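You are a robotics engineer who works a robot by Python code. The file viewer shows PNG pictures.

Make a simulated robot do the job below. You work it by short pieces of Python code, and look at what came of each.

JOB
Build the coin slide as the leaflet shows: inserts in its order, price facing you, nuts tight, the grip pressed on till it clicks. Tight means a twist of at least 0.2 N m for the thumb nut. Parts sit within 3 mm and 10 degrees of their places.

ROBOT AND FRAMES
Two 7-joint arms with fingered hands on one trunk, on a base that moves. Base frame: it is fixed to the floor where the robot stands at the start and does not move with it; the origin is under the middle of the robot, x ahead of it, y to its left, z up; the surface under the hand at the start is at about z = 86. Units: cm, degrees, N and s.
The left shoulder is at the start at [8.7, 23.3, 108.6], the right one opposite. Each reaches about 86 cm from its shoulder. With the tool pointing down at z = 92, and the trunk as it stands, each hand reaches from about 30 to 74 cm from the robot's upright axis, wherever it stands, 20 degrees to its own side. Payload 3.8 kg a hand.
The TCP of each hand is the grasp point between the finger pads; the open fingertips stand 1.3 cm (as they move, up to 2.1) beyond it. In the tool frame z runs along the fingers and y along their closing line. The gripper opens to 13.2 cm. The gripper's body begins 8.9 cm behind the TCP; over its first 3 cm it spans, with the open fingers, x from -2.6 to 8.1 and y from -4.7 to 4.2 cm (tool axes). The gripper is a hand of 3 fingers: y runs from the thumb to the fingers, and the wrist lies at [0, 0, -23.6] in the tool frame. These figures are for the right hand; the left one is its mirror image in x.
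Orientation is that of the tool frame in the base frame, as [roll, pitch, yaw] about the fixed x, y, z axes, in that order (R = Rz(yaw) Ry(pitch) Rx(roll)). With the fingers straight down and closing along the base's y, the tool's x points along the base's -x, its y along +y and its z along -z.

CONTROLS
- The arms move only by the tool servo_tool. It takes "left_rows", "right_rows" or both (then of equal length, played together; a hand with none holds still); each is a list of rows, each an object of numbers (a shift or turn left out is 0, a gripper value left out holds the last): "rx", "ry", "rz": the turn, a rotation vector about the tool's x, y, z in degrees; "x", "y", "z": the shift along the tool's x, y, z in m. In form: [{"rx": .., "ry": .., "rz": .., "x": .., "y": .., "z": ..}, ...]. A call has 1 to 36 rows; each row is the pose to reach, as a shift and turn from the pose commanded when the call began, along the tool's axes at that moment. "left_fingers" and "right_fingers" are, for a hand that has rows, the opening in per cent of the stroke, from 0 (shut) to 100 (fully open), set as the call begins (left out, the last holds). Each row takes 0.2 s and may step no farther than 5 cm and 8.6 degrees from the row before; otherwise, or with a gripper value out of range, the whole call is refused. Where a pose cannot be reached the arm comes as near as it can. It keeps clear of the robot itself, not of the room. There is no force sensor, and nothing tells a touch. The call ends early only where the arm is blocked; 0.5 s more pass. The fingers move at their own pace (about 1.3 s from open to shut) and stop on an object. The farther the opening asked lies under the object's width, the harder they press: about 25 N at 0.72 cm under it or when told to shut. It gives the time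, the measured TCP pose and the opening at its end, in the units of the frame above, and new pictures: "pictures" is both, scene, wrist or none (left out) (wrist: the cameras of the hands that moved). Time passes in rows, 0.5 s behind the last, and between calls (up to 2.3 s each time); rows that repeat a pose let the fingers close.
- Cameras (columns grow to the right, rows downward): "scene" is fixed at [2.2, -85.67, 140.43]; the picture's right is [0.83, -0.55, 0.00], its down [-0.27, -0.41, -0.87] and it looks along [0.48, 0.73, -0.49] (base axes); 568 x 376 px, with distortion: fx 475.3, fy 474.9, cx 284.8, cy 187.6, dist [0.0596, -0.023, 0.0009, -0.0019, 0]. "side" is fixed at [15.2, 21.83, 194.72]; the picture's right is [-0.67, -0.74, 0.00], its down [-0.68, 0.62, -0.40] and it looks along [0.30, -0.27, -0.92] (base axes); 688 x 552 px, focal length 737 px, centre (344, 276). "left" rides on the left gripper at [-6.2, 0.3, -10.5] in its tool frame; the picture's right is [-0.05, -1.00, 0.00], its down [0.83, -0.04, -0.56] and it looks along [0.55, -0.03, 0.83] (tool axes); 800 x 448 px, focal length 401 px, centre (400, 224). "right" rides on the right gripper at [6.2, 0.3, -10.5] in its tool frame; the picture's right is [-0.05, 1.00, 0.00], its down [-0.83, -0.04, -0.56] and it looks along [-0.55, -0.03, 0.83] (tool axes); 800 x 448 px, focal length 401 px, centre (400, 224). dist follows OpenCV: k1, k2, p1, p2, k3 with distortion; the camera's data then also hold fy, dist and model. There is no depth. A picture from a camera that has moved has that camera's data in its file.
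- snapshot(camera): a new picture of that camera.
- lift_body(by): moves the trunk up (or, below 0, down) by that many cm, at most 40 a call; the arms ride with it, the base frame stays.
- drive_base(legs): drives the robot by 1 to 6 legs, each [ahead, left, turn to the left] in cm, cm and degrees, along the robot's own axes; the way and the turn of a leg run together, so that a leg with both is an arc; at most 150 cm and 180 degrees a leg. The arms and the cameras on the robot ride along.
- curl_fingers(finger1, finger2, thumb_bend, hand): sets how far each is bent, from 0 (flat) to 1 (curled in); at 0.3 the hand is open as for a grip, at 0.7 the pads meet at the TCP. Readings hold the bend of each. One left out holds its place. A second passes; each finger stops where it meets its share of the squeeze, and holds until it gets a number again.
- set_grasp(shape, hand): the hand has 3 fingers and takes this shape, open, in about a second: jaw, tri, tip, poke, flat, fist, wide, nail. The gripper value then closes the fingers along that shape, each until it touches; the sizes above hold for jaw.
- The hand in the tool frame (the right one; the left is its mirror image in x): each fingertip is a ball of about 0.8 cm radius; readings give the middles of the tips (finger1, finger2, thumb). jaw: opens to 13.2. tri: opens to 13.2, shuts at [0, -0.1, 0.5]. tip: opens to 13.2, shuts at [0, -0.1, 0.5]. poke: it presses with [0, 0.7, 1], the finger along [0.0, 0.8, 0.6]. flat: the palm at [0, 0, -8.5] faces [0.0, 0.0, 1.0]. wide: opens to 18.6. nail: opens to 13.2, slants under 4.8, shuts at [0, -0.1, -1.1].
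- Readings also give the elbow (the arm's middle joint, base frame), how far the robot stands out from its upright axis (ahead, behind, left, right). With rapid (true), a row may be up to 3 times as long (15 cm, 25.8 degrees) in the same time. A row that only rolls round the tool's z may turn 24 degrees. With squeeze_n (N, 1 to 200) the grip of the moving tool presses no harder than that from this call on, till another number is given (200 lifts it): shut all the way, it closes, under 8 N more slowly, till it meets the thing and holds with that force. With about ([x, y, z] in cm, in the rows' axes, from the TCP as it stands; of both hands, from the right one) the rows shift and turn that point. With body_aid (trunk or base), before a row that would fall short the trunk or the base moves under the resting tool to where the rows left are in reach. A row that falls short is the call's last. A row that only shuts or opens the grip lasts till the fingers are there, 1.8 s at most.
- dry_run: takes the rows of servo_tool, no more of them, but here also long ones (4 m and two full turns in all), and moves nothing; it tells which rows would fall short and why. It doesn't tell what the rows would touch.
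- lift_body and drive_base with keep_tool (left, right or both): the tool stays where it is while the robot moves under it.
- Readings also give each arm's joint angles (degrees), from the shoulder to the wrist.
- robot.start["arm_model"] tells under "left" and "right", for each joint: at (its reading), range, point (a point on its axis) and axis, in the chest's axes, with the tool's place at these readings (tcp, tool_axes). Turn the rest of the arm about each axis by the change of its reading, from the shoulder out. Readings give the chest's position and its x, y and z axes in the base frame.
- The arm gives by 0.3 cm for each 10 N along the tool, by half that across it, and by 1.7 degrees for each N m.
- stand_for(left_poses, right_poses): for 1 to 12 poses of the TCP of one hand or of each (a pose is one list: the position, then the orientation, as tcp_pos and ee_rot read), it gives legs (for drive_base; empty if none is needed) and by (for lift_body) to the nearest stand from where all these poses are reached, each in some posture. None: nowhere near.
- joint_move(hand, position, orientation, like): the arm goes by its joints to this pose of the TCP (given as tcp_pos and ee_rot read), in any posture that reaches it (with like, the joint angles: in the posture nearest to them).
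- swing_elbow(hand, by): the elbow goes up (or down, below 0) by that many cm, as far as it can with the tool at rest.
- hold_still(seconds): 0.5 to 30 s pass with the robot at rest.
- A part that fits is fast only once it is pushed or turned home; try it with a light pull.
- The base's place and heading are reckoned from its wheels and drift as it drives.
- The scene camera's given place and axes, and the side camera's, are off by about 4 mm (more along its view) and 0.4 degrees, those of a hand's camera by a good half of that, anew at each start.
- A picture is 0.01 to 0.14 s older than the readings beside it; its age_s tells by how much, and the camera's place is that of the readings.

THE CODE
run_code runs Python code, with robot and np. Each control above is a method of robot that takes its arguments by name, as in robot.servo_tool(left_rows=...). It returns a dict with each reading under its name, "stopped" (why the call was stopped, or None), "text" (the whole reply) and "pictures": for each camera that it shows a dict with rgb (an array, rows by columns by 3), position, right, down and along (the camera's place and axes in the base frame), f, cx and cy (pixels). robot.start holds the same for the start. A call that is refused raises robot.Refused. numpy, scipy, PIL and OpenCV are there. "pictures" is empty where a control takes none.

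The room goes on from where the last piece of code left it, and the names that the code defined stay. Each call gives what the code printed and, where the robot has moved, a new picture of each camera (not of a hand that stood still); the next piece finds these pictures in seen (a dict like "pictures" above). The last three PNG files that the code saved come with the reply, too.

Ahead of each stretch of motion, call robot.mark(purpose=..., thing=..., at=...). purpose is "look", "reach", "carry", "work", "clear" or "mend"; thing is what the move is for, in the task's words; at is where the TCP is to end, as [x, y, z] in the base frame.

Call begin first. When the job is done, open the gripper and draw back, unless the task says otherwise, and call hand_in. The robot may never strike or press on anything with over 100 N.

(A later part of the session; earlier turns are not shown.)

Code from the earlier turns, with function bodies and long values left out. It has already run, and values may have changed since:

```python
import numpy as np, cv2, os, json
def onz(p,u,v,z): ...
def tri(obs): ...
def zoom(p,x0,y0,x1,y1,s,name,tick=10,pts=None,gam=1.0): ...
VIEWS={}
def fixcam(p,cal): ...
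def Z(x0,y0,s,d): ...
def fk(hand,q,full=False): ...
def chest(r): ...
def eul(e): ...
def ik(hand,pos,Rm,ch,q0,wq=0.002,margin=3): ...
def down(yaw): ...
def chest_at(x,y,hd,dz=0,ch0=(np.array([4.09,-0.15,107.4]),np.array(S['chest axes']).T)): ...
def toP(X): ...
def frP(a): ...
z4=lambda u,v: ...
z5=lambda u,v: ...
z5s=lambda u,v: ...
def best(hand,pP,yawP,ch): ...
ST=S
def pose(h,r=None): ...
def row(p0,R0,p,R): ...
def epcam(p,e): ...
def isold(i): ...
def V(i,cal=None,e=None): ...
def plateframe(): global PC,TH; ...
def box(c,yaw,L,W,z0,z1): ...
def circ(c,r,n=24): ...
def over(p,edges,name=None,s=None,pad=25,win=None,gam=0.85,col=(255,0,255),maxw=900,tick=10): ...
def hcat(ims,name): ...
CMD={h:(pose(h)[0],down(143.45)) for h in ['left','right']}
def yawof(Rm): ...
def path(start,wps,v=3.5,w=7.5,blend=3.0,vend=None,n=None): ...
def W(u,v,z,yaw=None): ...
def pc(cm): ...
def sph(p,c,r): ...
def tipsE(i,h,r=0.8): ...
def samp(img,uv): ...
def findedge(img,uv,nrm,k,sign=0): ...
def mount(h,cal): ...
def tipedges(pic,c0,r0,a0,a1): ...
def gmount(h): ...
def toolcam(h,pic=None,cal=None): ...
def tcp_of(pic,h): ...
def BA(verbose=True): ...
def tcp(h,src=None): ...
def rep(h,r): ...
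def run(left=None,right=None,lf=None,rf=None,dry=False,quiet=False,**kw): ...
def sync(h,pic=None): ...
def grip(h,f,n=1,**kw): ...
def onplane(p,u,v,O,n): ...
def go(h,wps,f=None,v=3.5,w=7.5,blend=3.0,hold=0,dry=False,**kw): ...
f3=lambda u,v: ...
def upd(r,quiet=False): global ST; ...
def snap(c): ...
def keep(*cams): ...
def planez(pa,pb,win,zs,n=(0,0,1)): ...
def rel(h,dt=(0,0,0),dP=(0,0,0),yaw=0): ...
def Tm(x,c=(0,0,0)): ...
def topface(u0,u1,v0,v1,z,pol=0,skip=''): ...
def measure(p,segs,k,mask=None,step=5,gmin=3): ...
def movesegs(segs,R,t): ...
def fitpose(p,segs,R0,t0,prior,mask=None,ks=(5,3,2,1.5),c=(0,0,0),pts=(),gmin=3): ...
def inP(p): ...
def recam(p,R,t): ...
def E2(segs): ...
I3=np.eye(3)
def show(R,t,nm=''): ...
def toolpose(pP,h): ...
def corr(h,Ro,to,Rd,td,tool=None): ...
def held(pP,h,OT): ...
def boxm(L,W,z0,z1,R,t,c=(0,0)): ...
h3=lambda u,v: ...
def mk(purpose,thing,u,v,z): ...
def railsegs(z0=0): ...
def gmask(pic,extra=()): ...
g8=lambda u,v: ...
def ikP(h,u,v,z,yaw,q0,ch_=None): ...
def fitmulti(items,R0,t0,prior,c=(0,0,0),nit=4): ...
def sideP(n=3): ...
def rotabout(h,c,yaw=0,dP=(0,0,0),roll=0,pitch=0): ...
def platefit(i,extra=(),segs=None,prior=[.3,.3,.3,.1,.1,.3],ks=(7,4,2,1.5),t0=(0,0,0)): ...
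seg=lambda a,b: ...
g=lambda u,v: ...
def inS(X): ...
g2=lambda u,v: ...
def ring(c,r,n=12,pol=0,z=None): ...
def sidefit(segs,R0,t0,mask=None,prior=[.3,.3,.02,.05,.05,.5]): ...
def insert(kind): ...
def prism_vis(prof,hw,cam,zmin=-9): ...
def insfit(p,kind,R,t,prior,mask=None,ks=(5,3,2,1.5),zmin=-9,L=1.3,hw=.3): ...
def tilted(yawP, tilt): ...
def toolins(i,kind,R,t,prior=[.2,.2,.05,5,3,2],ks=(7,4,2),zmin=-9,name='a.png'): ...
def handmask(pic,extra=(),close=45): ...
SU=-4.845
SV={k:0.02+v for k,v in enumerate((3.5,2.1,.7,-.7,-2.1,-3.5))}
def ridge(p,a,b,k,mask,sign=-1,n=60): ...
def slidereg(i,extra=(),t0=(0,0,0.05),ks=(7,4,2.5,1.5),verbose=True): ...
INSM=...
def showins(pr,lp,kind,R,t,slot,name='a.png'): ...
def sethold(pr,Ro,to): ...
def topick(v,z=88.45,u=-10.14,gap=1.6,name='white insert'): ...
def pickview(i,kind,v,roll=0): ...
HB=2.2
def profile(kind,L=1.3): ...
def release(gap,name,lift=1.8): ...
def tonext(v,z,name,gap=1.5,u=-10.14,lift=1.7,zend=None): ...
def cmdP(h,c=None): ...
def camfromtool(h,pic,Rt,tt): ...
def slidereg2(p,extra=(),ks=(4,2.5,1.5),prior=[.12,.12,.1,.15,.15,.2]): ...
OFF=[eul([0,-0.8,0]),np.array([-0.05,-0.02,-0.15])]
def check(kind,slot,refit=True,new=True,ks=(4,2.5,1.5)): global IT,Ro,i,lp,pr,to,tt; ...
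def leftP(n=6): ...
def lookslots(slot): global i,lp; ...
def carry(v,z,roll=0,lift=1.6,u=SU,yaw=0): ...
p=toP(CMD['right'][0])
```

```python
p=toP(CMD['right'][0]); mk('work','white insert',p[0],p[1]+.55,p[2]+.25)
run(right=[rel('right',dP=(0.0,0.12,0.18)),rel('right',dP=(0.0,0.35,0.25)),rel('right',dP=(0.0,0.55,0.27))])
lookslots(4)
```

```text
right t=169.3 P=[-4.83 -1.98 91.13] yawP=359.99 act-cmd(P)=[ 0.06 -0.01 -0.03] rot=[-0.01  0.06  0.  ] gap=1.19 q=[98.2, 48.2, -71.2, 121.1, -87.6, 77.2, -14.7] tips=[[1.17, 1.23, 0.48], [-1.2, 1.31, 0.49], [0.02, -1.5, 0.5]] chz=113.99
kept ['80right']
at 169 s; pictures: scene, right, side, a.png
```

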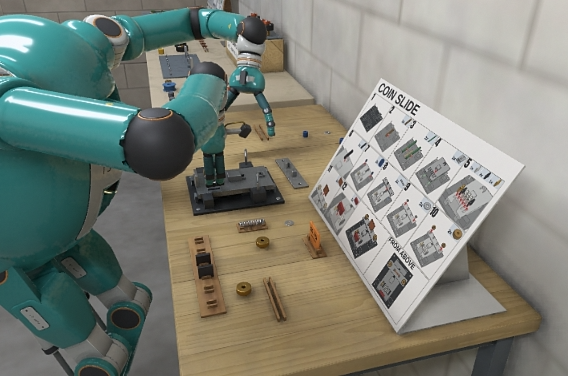

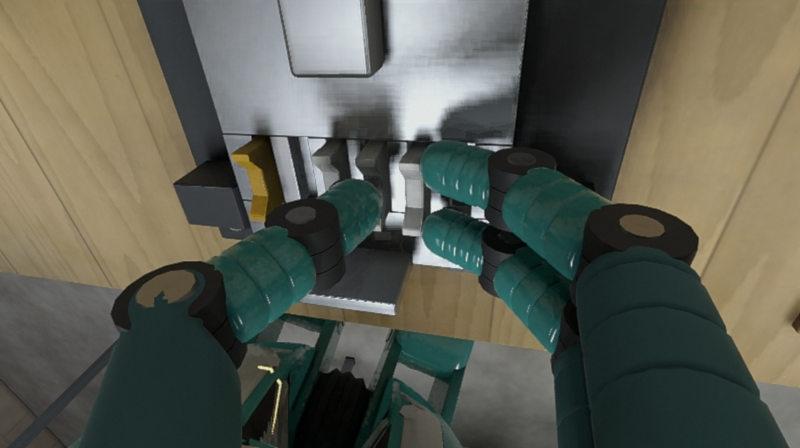

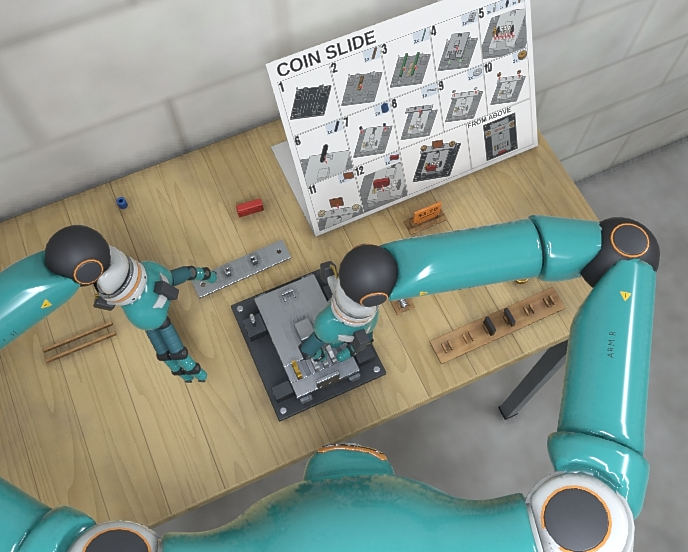

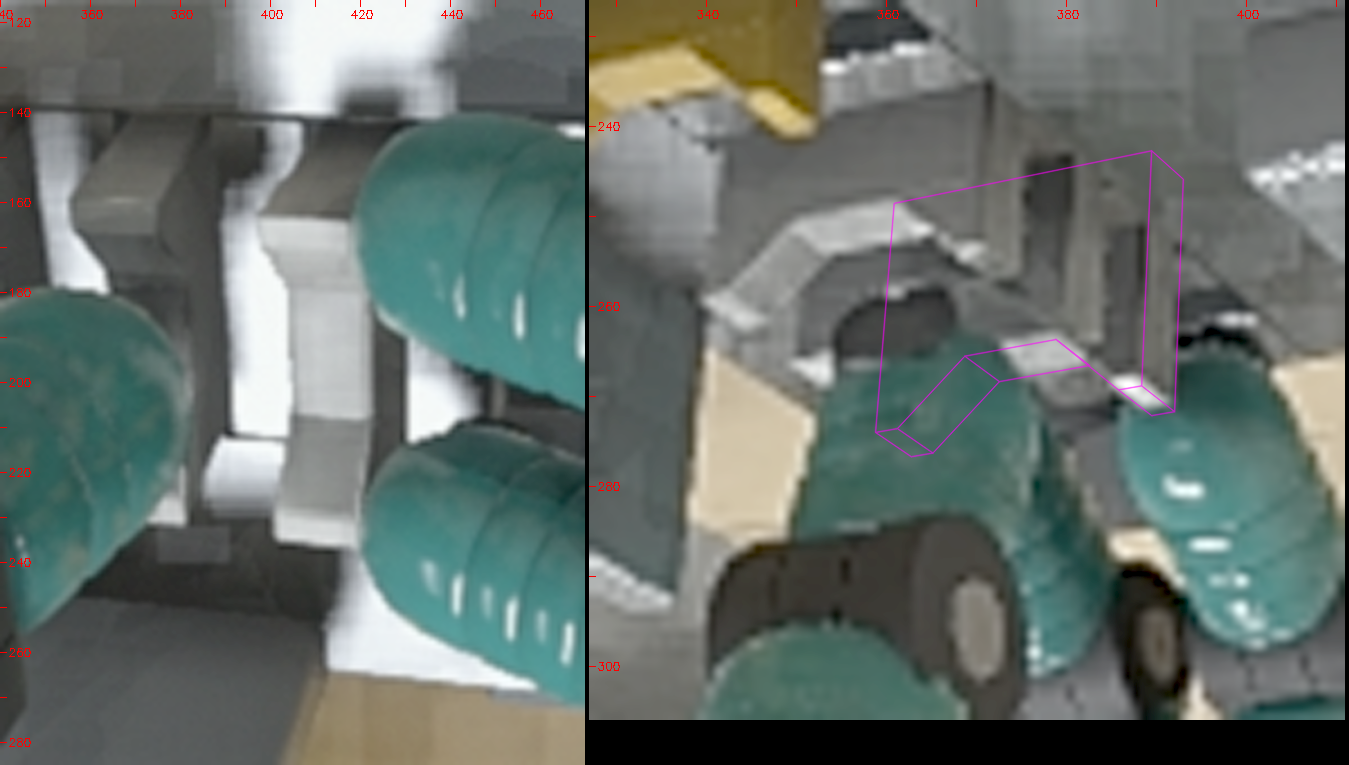

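```python
p=toP(CMD['right'][0]); mk('clear','white insert',p[0],p[1],p[2]+1.2)
def tonext(v,z,name,gap=1.5,u=-10.14,lift=1.3,zend=None,dv=0):
    p=toP(CMD['right'][0]); mk('reach',name,u,v,zend or z)
    x=path(CMD['right'],[(frP(p+[0,dv,lift]),None)],v=0.9)[:-1]
    x+=path(x[-1],[W(p[0],p[1]-0.5,94.5),W(u+1.5,v+4,94.3,0),W(u,v,92.8),W(u,v,z)],v=3.5,blend=2.5)
    run(right=x,rf=pc(gap),squeeze_n=8)
    return keep('right')
i=tonext(-26.15,90.5,'black insert',u=-10.15,lift=1.3,zend=88.95,dv=-0.2)
print('HB',HB)
IT=toolins(i,'B',eul([180,0,0]),np.array([0,0.05,4.0]),prior=[.2,.2,.05,4,.5,1],name=None)
tc=toolcam('right',VIEWS[i]['pic']); over(tc,movesegs(prism_vis(profile('B'),.3,IT[0].T@(tc['position']-IT[1])),*IT),'a.png',win=[330,105,480,250],s=5,gam=.55)
lp=leftP(); zoom(lp,300,200,420,300,7,'b.png',gam=.6)
```

```text
right t=172.4 P=[-10.1  -26.    90.63] yawP=359.82 act-cmd(P)=[0.05 0.15 0.13] rot=[ 0.08 -0.03  0.18] gap=1.55 q=[89.5, 85.0, -71.0, 129.2, -86.9, 81.1, -42.9] tips=[[1.22, 1.62, 0.55], [-1.22, 1.58, 0.63], [-0.01, -1.72, 0.49]] chz=113.94
kept ['81right']
HB 2.2
fit [-0.1   0.01  0.01 -0.7  -0.4   0.72] sd [0.02 0.01 0.05 0.61 0.54 0.47] n 39 med 0.36 
in tool t [-0.09  0.05  3.99] rpy [179.3    0.4   -0.73]
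a.png win [330, 105, 480, 250] s 5
at 172 s; pictures: scene, right, side, a.png, b.png
```

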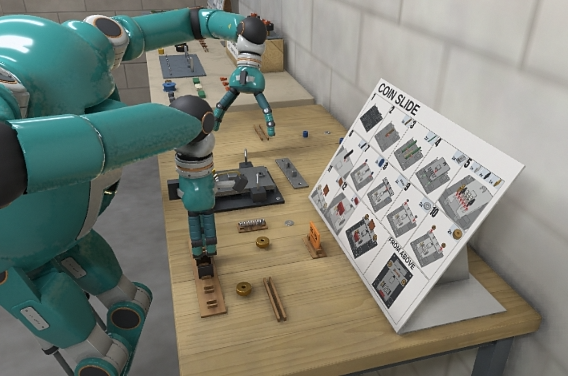

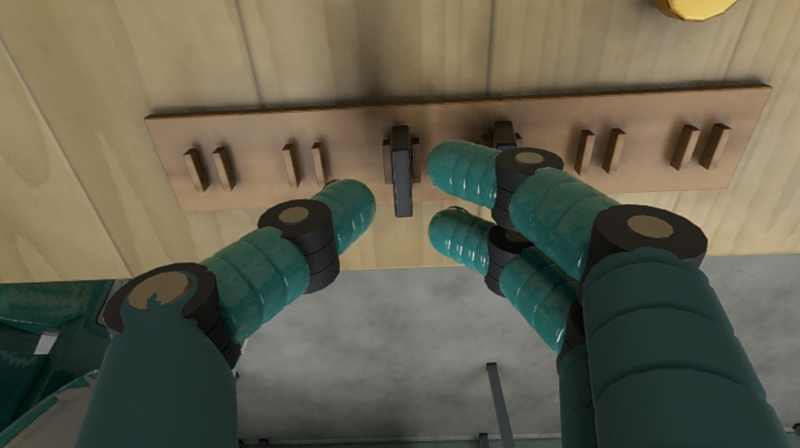

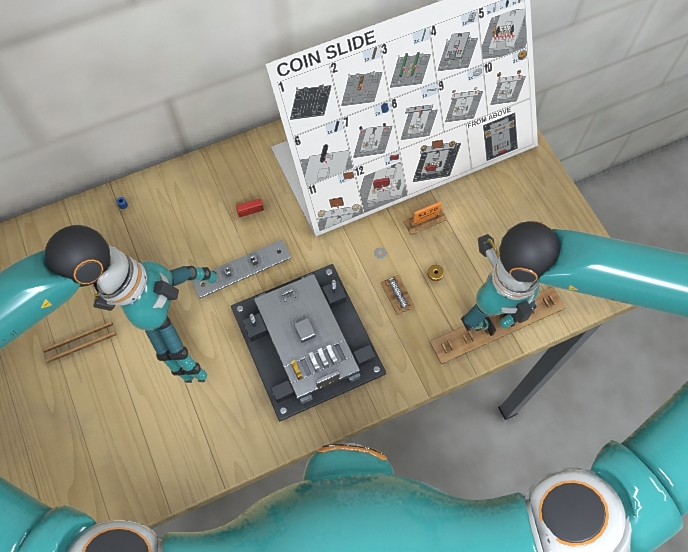

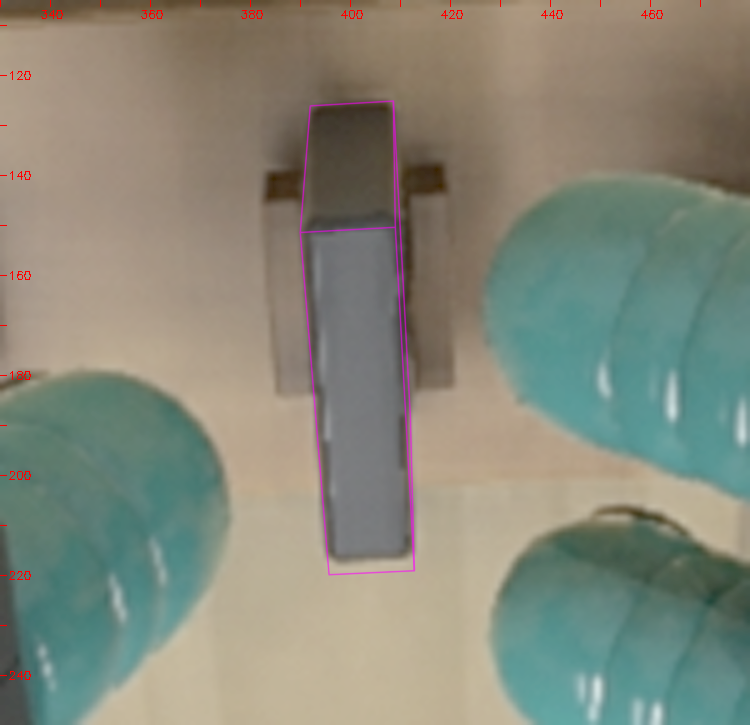

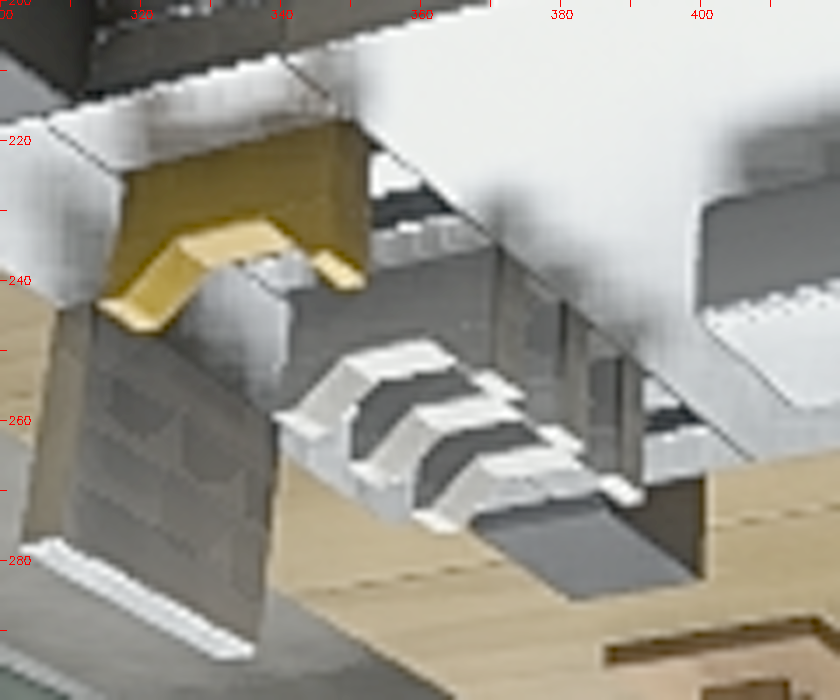

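```python
tgt=rel('right',dt=(-0.03,0.0,1.55))
run(right=path(CMD['right'],[tgt],v=1.0))
i=keep('right'); IT=toolins(i,'B',eul([180,0,0]),np.array([0,0,2.45]),prior=[.2,.2,.05,2,.5,1],name=None)
def showtool(i,kind,R,t,name='a.png'):
    tc=toolcam('right',VIEWS[i]['pic']); over(tc,movesegs(prism_vis(profile(kind),.3,R.T@(tc['position']-t)),R,t),name,win=[335,120,475,265],s=5,gam=.55)
showtool(i,'B',*IT)
```

```text
right t=173.3 P=[-10.14 -26.06  88.98] yawP=359.85 act-cmd(P)=[0.04 0.09 0.03] rot=[ 0.09 -0.04  0.15] gap=1.55 q=[87.7, 84.3, -71.8, 129.3, -89.2, 79.7, -42.4] tips=[[1.22, 1.62, 0.55], [-1.22, 1.58, 0.63], [-0.01, -1.72, 0.49]] chz=113.94
kept ['82right']
fit [ 0.04 -0.05  0.01 -0.7  -0.4   0.58] sd [0.03 0.01 0.05 0.73 0.48 0.51] n 44 med 0.45 
in tool t [0.05 0.07 2.44] rpy [179.29   0.4   -0.58]
a.png win [335, 120, 475, 265] s 5
at 173 s; pictures: scene, right, side, a.png
```

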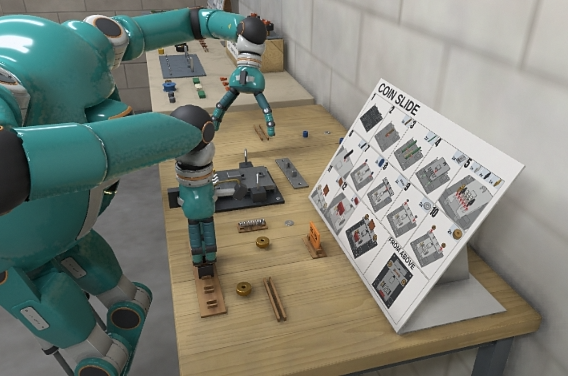

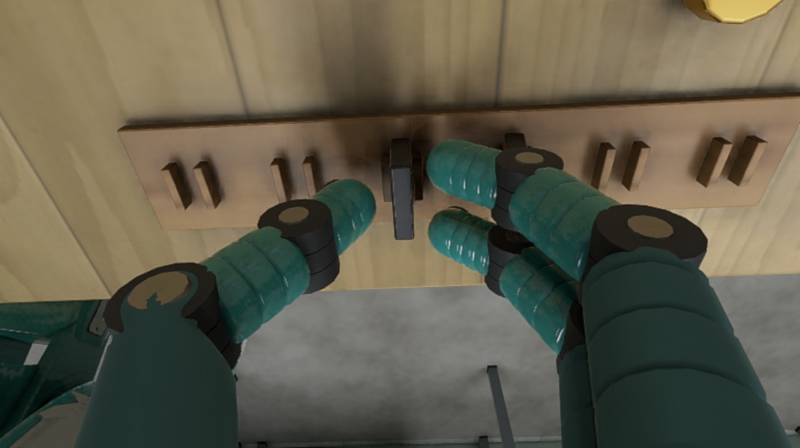

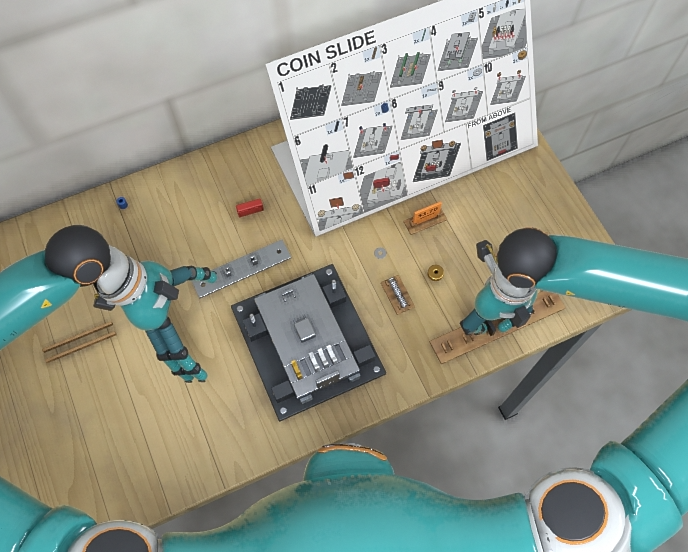

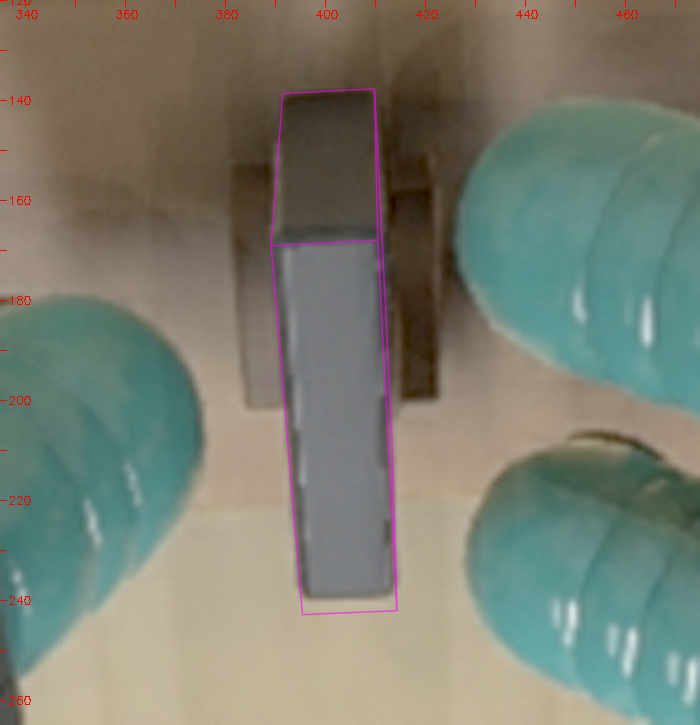

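```python
grip('right',0,n=1,squeeze_n=8,pictures='none')
i=keep('right'); IT=toolins(i,'B',*IT,prior=[.1,.1,.05,2,.5,1],name=None,ks=(3,2)); showtool(i,'B',*IT,'b.png')
gap=np.array(ST['right_fingertips']); gap=(gap[0,1]+gap[1,1])/2-gap[2,1]; print(gap)
if 1.7<gap<2.3:
    mk('carry','black insert',SU,SV[5]-0.15,91.0)
    carry(SV[5]-0.17,91.75,roll=5,u=-4.86-IT[1][0])
    check('B',5,ks=(7,4,2.5,1.5))
```

```text
right t=174.4 gap=0.32 q=[87.8, 84.3, -71.8, 129.3, -89.2, 79.7, -42.4] tips=[[1.09, 0.93, 0.56], [-1.23, 0.84, 0.49], [0.01, -1.05, 0.42]] chz=113.94
kept ['83right']
fit [-0.03  0.06  0.01 -0.33 -0.21 -0.71] sd [0.03 0.01 0.05 0.64 0.42 0.91] n 23 med 0.14 
in tool t [0.03 0.02 2.43] rpy [178.97   0.61   0.12]
b.png win [335, 120, 475, 265] s 5
1.935
right t=177.8 P=[-4.6  -3.52 91.88] yawP=359.92 act-cmd(P)=[0.28 0.13 0.13] rot=[0.21 0.1  0.07] gap=0.32 q=[102.9, 46.6, -73.7, 120.3, -87.0, 82.8, -12.4] tips=[[1.09, 0.93, 0.56], [-1.23, 0.84, 0.49], [0.01, -1.05, 0.42]] chz=113.95
kept ['84right']
fit [ 0.    0.   -0.    1.43 -0.23 -0.26] sd [0.02 0.01 0.03 0.42 0.48 0.35] n 26 med 0.24 
in tool t [ 0.03 -0.02  2.43] rpy [-179.6     0.85    0.38]
reg [-0.13 -0.15 -0.02 -0.   -0.02 -0.01] n 205 med 0.26
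tool t [-4.8  -3.52 91.62] rpy [-175.     -0.78    0.01]
part t [-4.74 -3.28 89.2 ] rpy [ 5.41 -1.59 -0.44]
tool-cmd [ 0.08  0.13 -0.13]
at 178 s; pictures: scene, right, side, b.png, a.png
```

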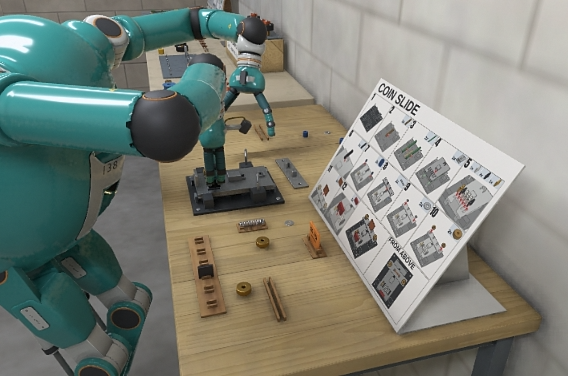

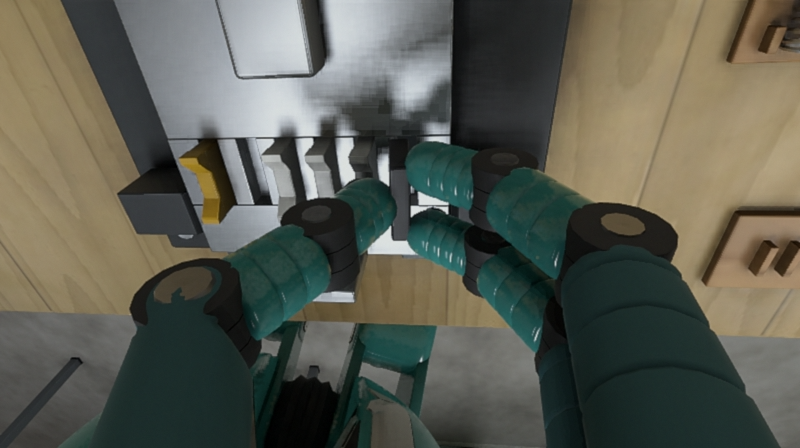

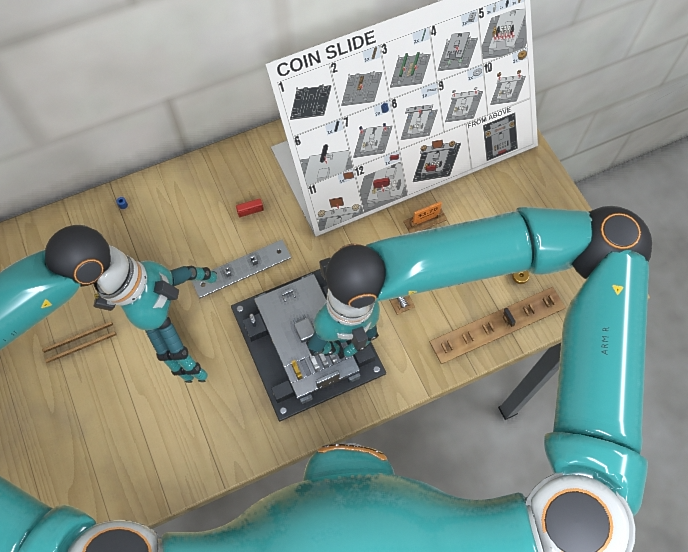

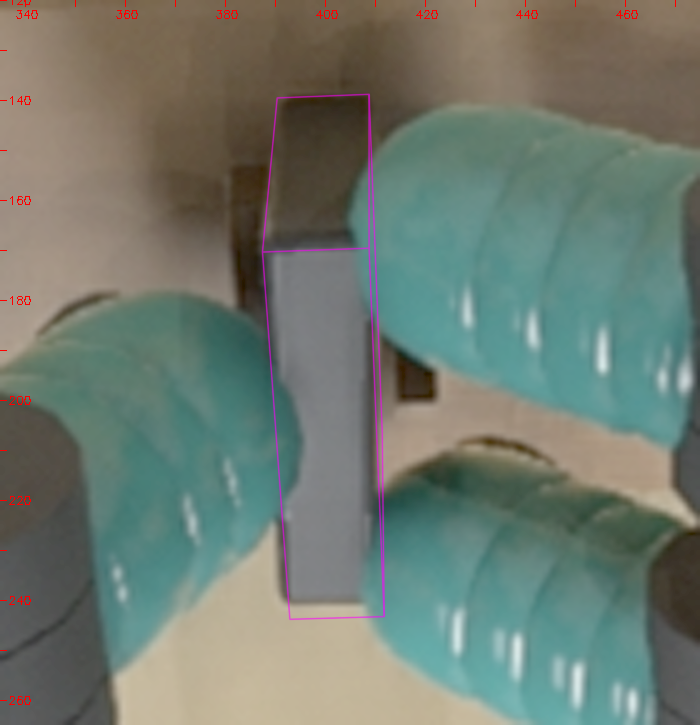

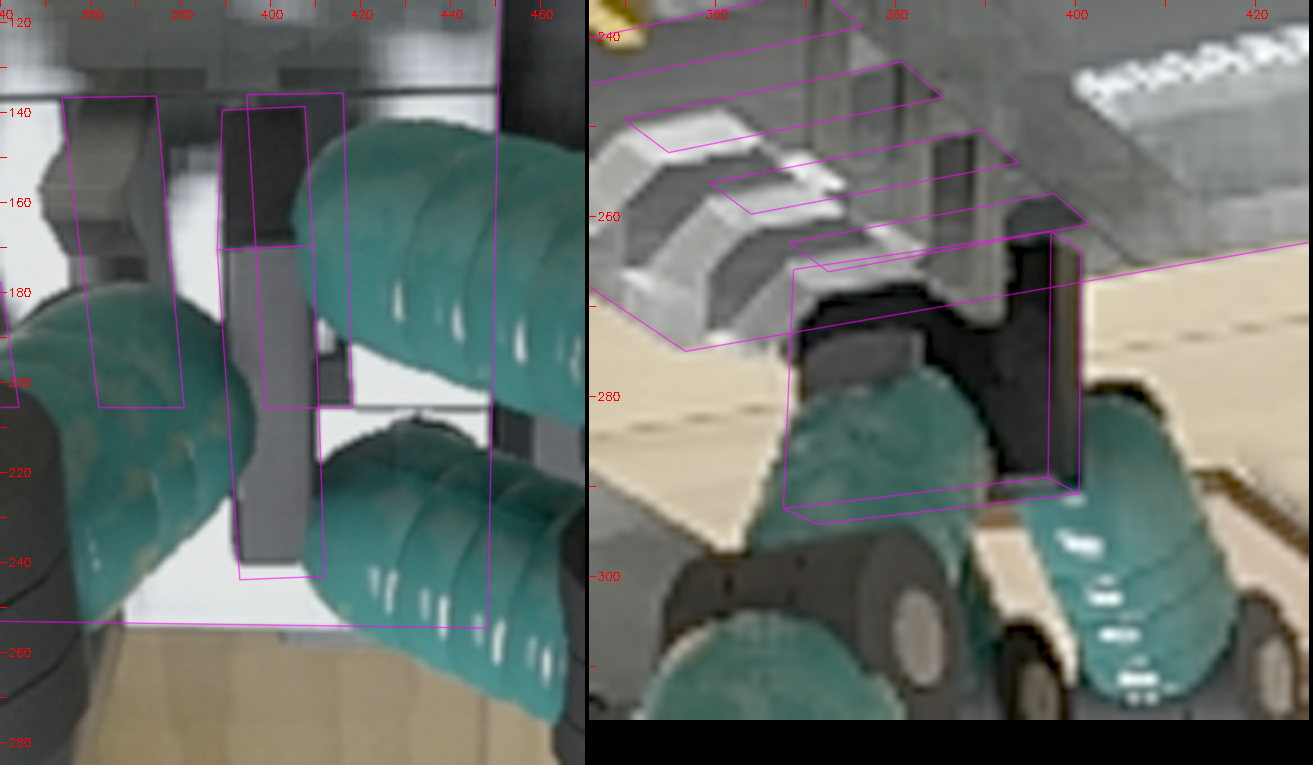

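```python
run(right=[rel('right',dP=(-0.13,-0.20,-0.24))])
check('B',5,refit=False,ks=(6,4,2.5,1.5))
```

```text
right t=178.4 P=[-4.89 -3.75 91.47] yawP=359.82 act-cmd(P)=[ 0.13  0.1  -0.04] rot=[0.18 0.06 0.18] gap=0.32 q=[102.5, 47.1, -73.8, 120.8, -87.4, 82.6, -12.5] tips=[[1.09, 0.93, 0.56], [-1.23, 0.84, 0.49], [0.01, -1.05, 0.42]] chz=113.95
kept ['85right']
reg [-0.08 -0.1   0.01 -0.03 -0.08 -0.06] n 221 med 0.29
tool t [-4.98 -3.77 91.35] rpy [-174.97   -0.72    0.06]
part t [-4.91 -3.53 88.93] rpy [ 5.44 -1.53 -0.39]
tool-cmd [ 0.04  0.08 -0.16]
at 178 s; pictures: scene, side, a.png
```

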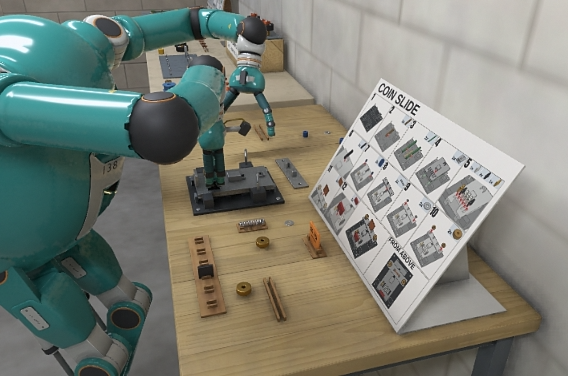

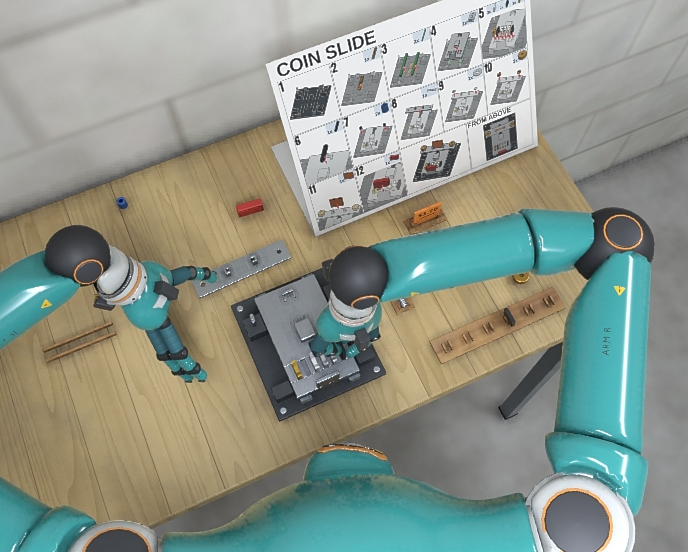

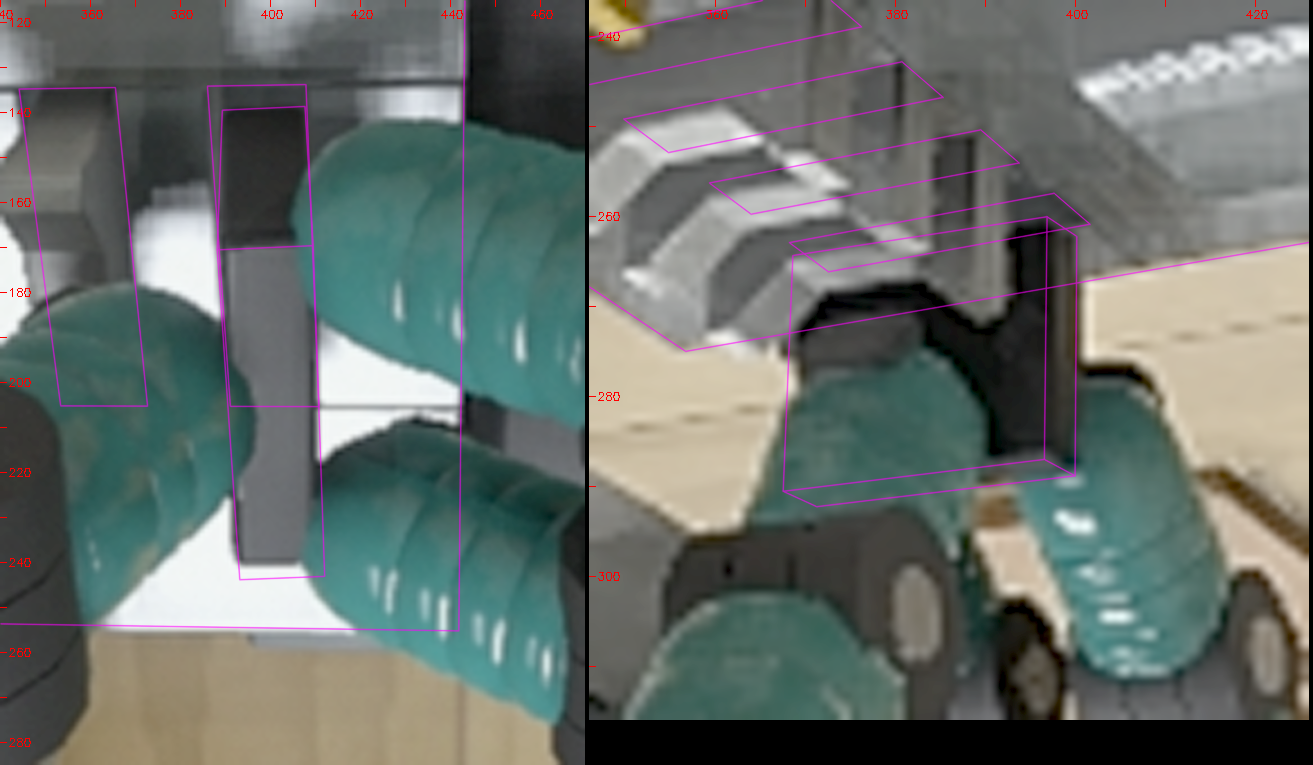

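```python
run(right=[rel('right',dP=(0.02,0.05,-0.08)),rel('right',dP=(0.02,0.06,-0.25)),rel('right',dP=(0.02,0.08,-0.44))])
check('B',5,refit=True)
```

```text
right t=179.1 P=[-4.83 -3.65 91.27] yawP=359.95 act-cmd(P)=[0.16 0.12 0.2 ] rot=[0.19 0.11 0.04] gap=0.31 q=[102.2, 46.8, -74.1, 120.7, -87.9, 82.4, -12.4] tips=[[1.09, 0.93, 0.56], [-1.23, 0.84, 0.49], [0.01, -1.05, 0.42]] chz=113.95
kept ['86right']
fit [-0.   -0.   -0.   -0.04  0.03 -0.6 ] sd [0.02 0.01 0.03 0.5  0.49 0.49] n 20 med 0.21 
in tool t [ 0.03 -0.02  2.43] rpy [-179.63    0.81    0.98]
reg [-0.07 -0.09 -0.06 -0.05 -0.03 -0.18] n 108 med 0.39
tool t [-4.96 -3.7  90.97] rpy [-174.95   -0.77    0.18]
part t [-4.9  -3.47 88.55] rpy [ 5.44 -1.49 -0.87]
tool-cmd [ 0.03  0.07 -0.1 ]
at 179 s; pictures: scene, right, side, a.png
```

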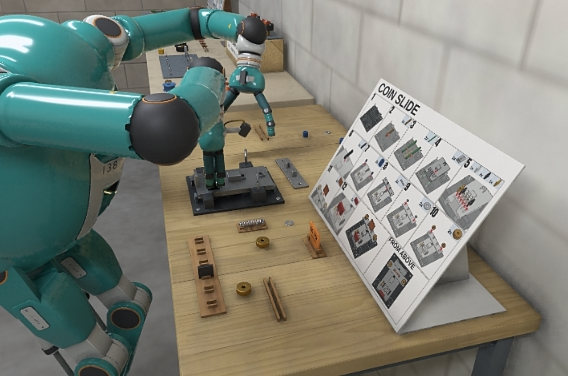

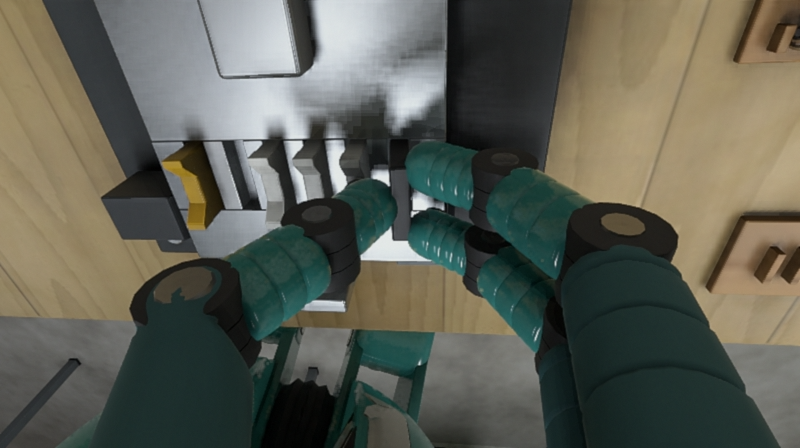

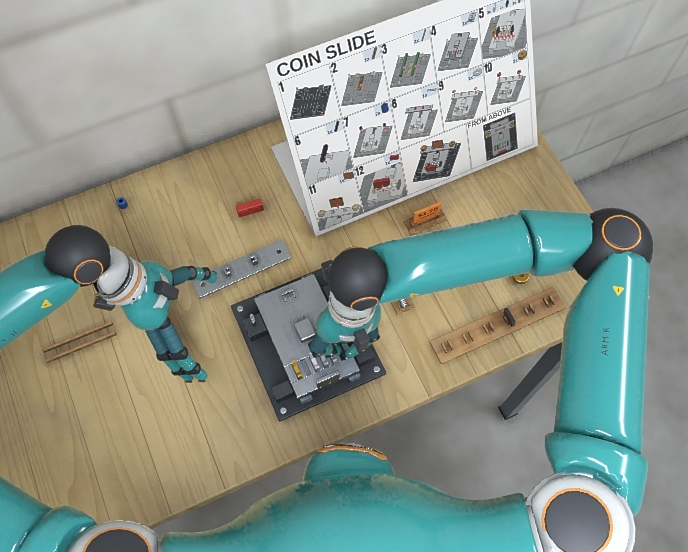

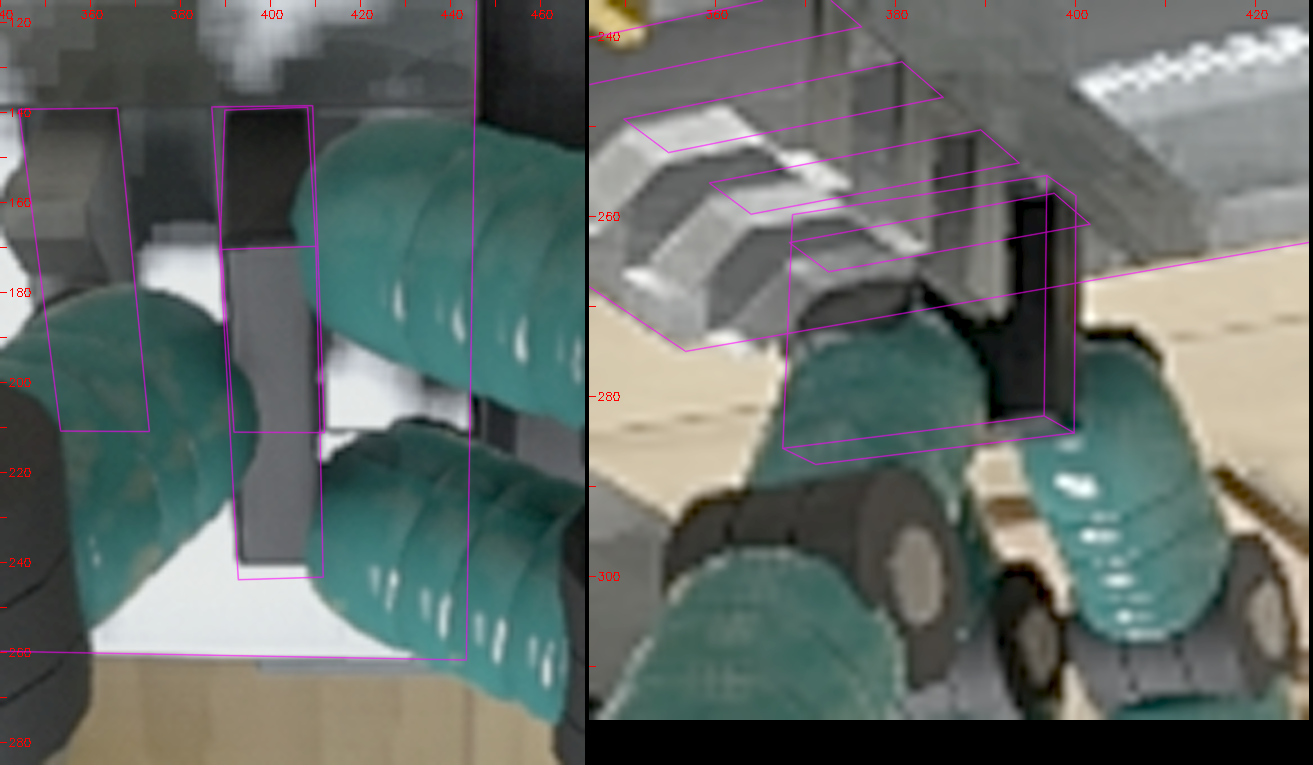

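```python
p=toP(CMD['right'][0]); mk('clear','black insert',p[0],p[1],p[2]+1.5)
run(right=[rel('right',dP=(0.0,0.02,-0.04)),rel('right',dP=(0.0,0.1,0.0)),rel('right',dP=(0.0,0.25,0.12))],rf=pc(1.1))
lookslots(5)
```

```text
right t=180.9 P=[-5.05 -3.32 91.22] yawP=359.98 act-cmd(P)=[-0.05  0.2   0.03] rot=[0.22 0.01 0.02] gap=1.07 q=[102.4, 46.5, -74.1, 120.8, -87.8, 82.5, -11.9] tips=[[1.22, 1.31, 0.46], [-1.23, 1.17, 0.59], [-0.05, -1.56, 0.4]] chz=113.95
kept ['87right']
at 181 s; pictures: scene, right, side, a.png
```

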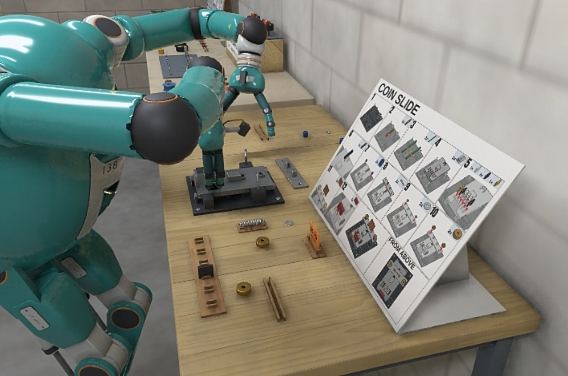

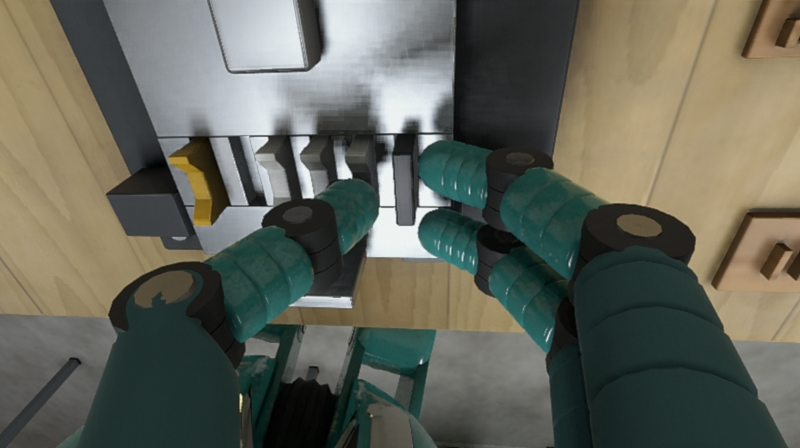

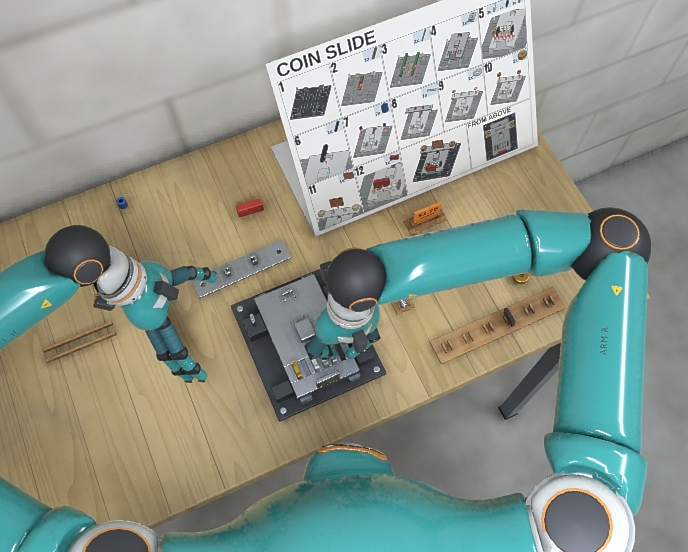

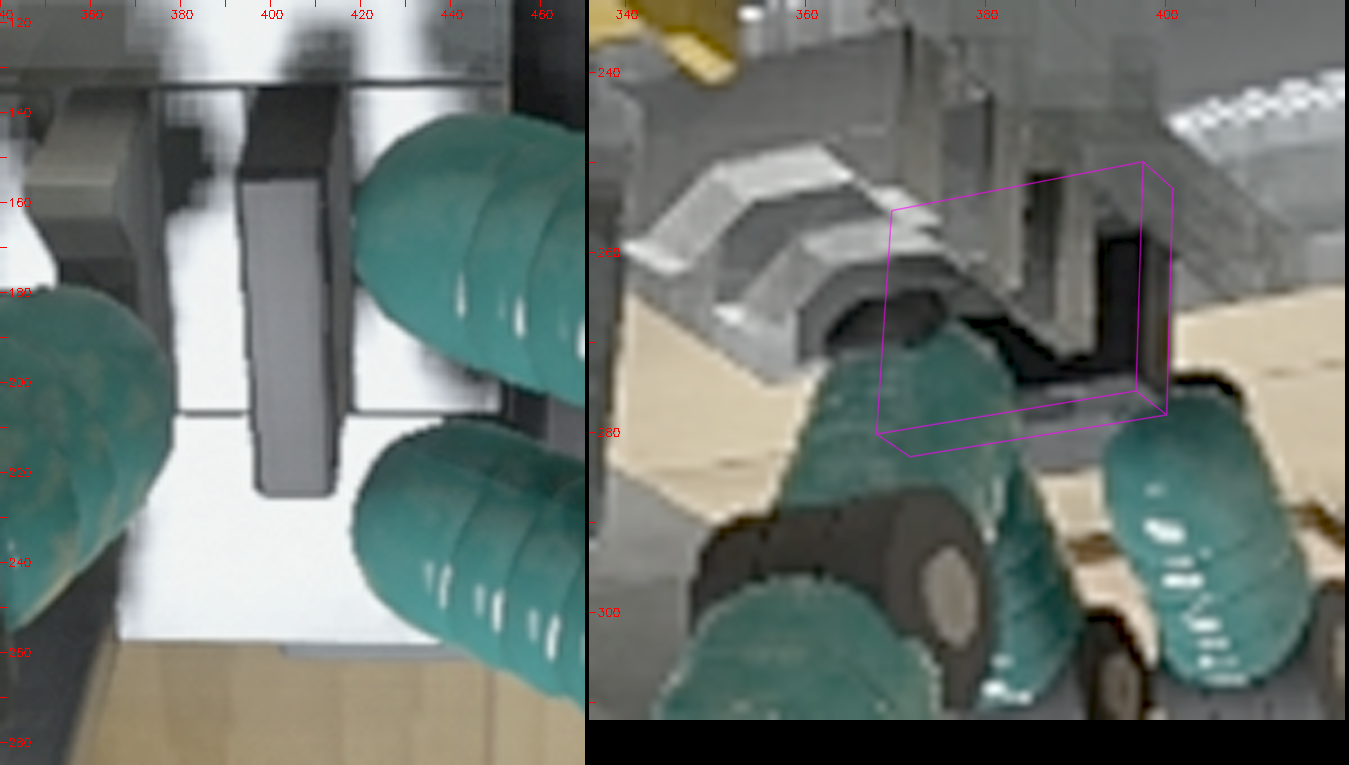

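```python
Rc,tc=cmdP('right'); pr=slidereg2(camfromtool('right',VIEWS[i]['pic'],OFF[0]@Rc,tc+OFF[1]),INSM,ks=(6,4,2.5,1.5))
for nm,a,b in [('B rear-left top',(393.8,155),(396.6,273.6)),]:
    print(nm,tri([(pr,*a),(lp,*b)]))
for z in (90.1,90.2,90.34):
    print(z,'B rear',onz(pr,402,154.3,z),'front',onz(pr,405,225.3,z),'W rear',onz(pr,356,156,z))
E=[]
for s,k in enumerate('WBWWWB'):
    if s!=1: E+=movesegs(prism_vis(profile(k),.3,pr['position']-np.array([SU,SV[s],88.14])),I3,np.array([SU,SV[s],88.14]))
over(pr,E,'a.png',win=[160,120,440,240],s=4.5,gam=.7)
zoom(lp,375,250,410,290,20,'b.png',gam=.45,tick=5)
```

```text
reg [ 0.04 -0.09 -0.03 -0.08  0.02 -0.06] n 228 med 0.27
B rear-left top (array([-3.61, -3.23, 90.17]), [array([ 0.1, -0.6]), array([-0.2,  0.1])])
90.1 B rear [-3.64 -3.46 90.1 ] front [-6.14 -3.44 90.1 ] W rear [-3.68 -2.07 90.1 ]
90.2 B rear [-3.59 -3.47 90.2 ] front [-6.08 -3.45 90.2 ] W rear [-3.63 -2.1  90.2 ]
90.34 B rear [-3.53 -3.48 90.34] front [-5.99 -3.47 90.34] W rear [-3.57 -2.13 90.34]
a.png win [160, 120, 440, 240] s 4.5
at 181 s; pictures: a.png, b.png
```

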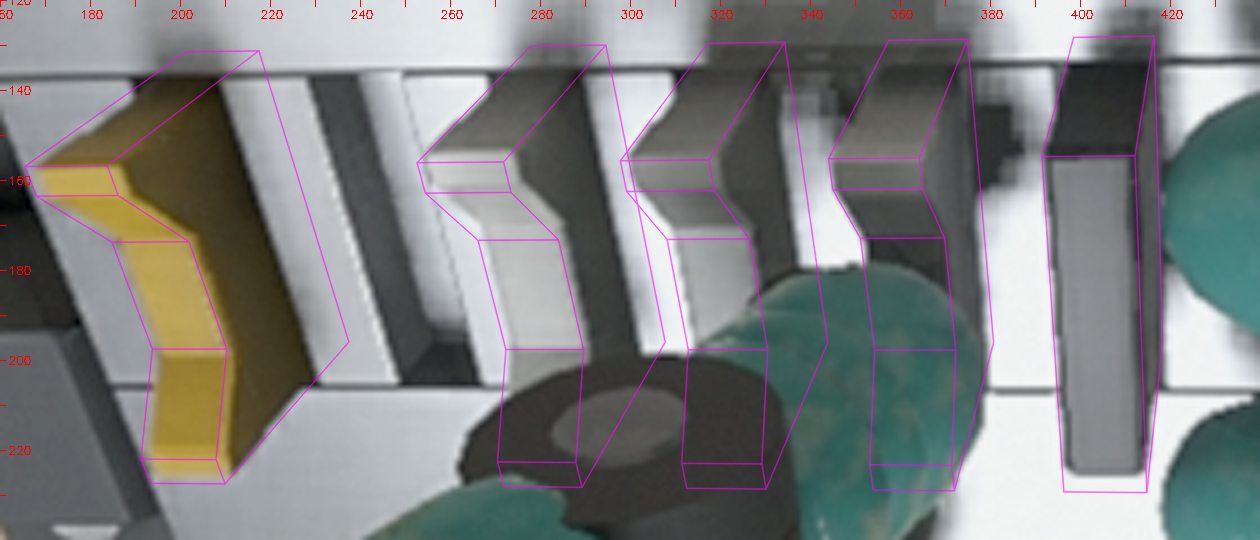

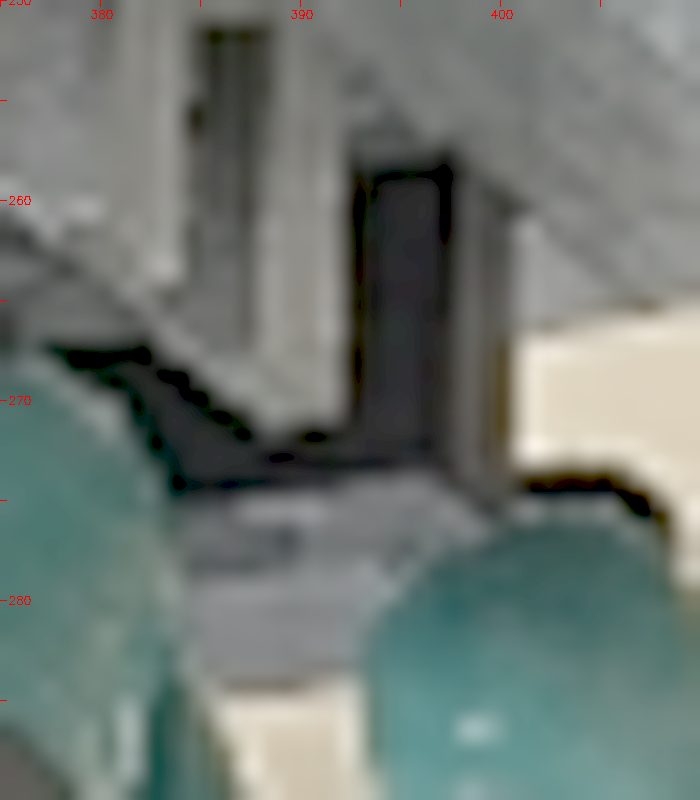

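```python
HB=2.13
i=tonext(-29.68,90.6,'black insert',u=-10.15,lift=1.3,zend=89.15,dv=-0.1)
IT=toolins(i,'B',eul([170,0,0]),np.array([0,0.1,4.1]),prior=[.2,.2,.05,4,.5,2],name=None)
tc=toolcam('right',VIEWS[i]['pic']); over(tc,movesegs(prism_vis(profile('B'),.3,IT[0].T@(tc['position']-IT[1])),*IT),'a.png',win=[330,105,480,250],s=5,gam=.55)
lp=leftP(); zoom(lp,300,200,420,300,7,'b.png',gam=.6)
```

```text
right t=183.9 P=[-10.11 -29.51  90.46] yawP=359.93 act-cmd(P)=[ 0.04  0.17 -0.14] rot=[0.1  0.02 0.07] gap=1.37 q=[87.5, 89.0, -70.9, 126.3, -86.1, 79.7, -50.1] tips=[[1.21, 1.51, 0.49], [-1.21, 1.45, 0.59], [-0.01, -1.72, 0.44]] chz=113.99
kept ['88right']
fit [-0.1  -0.11 -0.08 12.05 -1.09  0.45] sd [0.05 0.02 0.11 0.47 0.74 0.47] n 42 med 0.34 
in tool t [-0.08 -0.09  4.18] rpy [-177.96    1.06   -0.52]
a.png win [330, 105, 480, 250] s 5
at 184 s; pictures: scene, right, side, a.png, b.png
```

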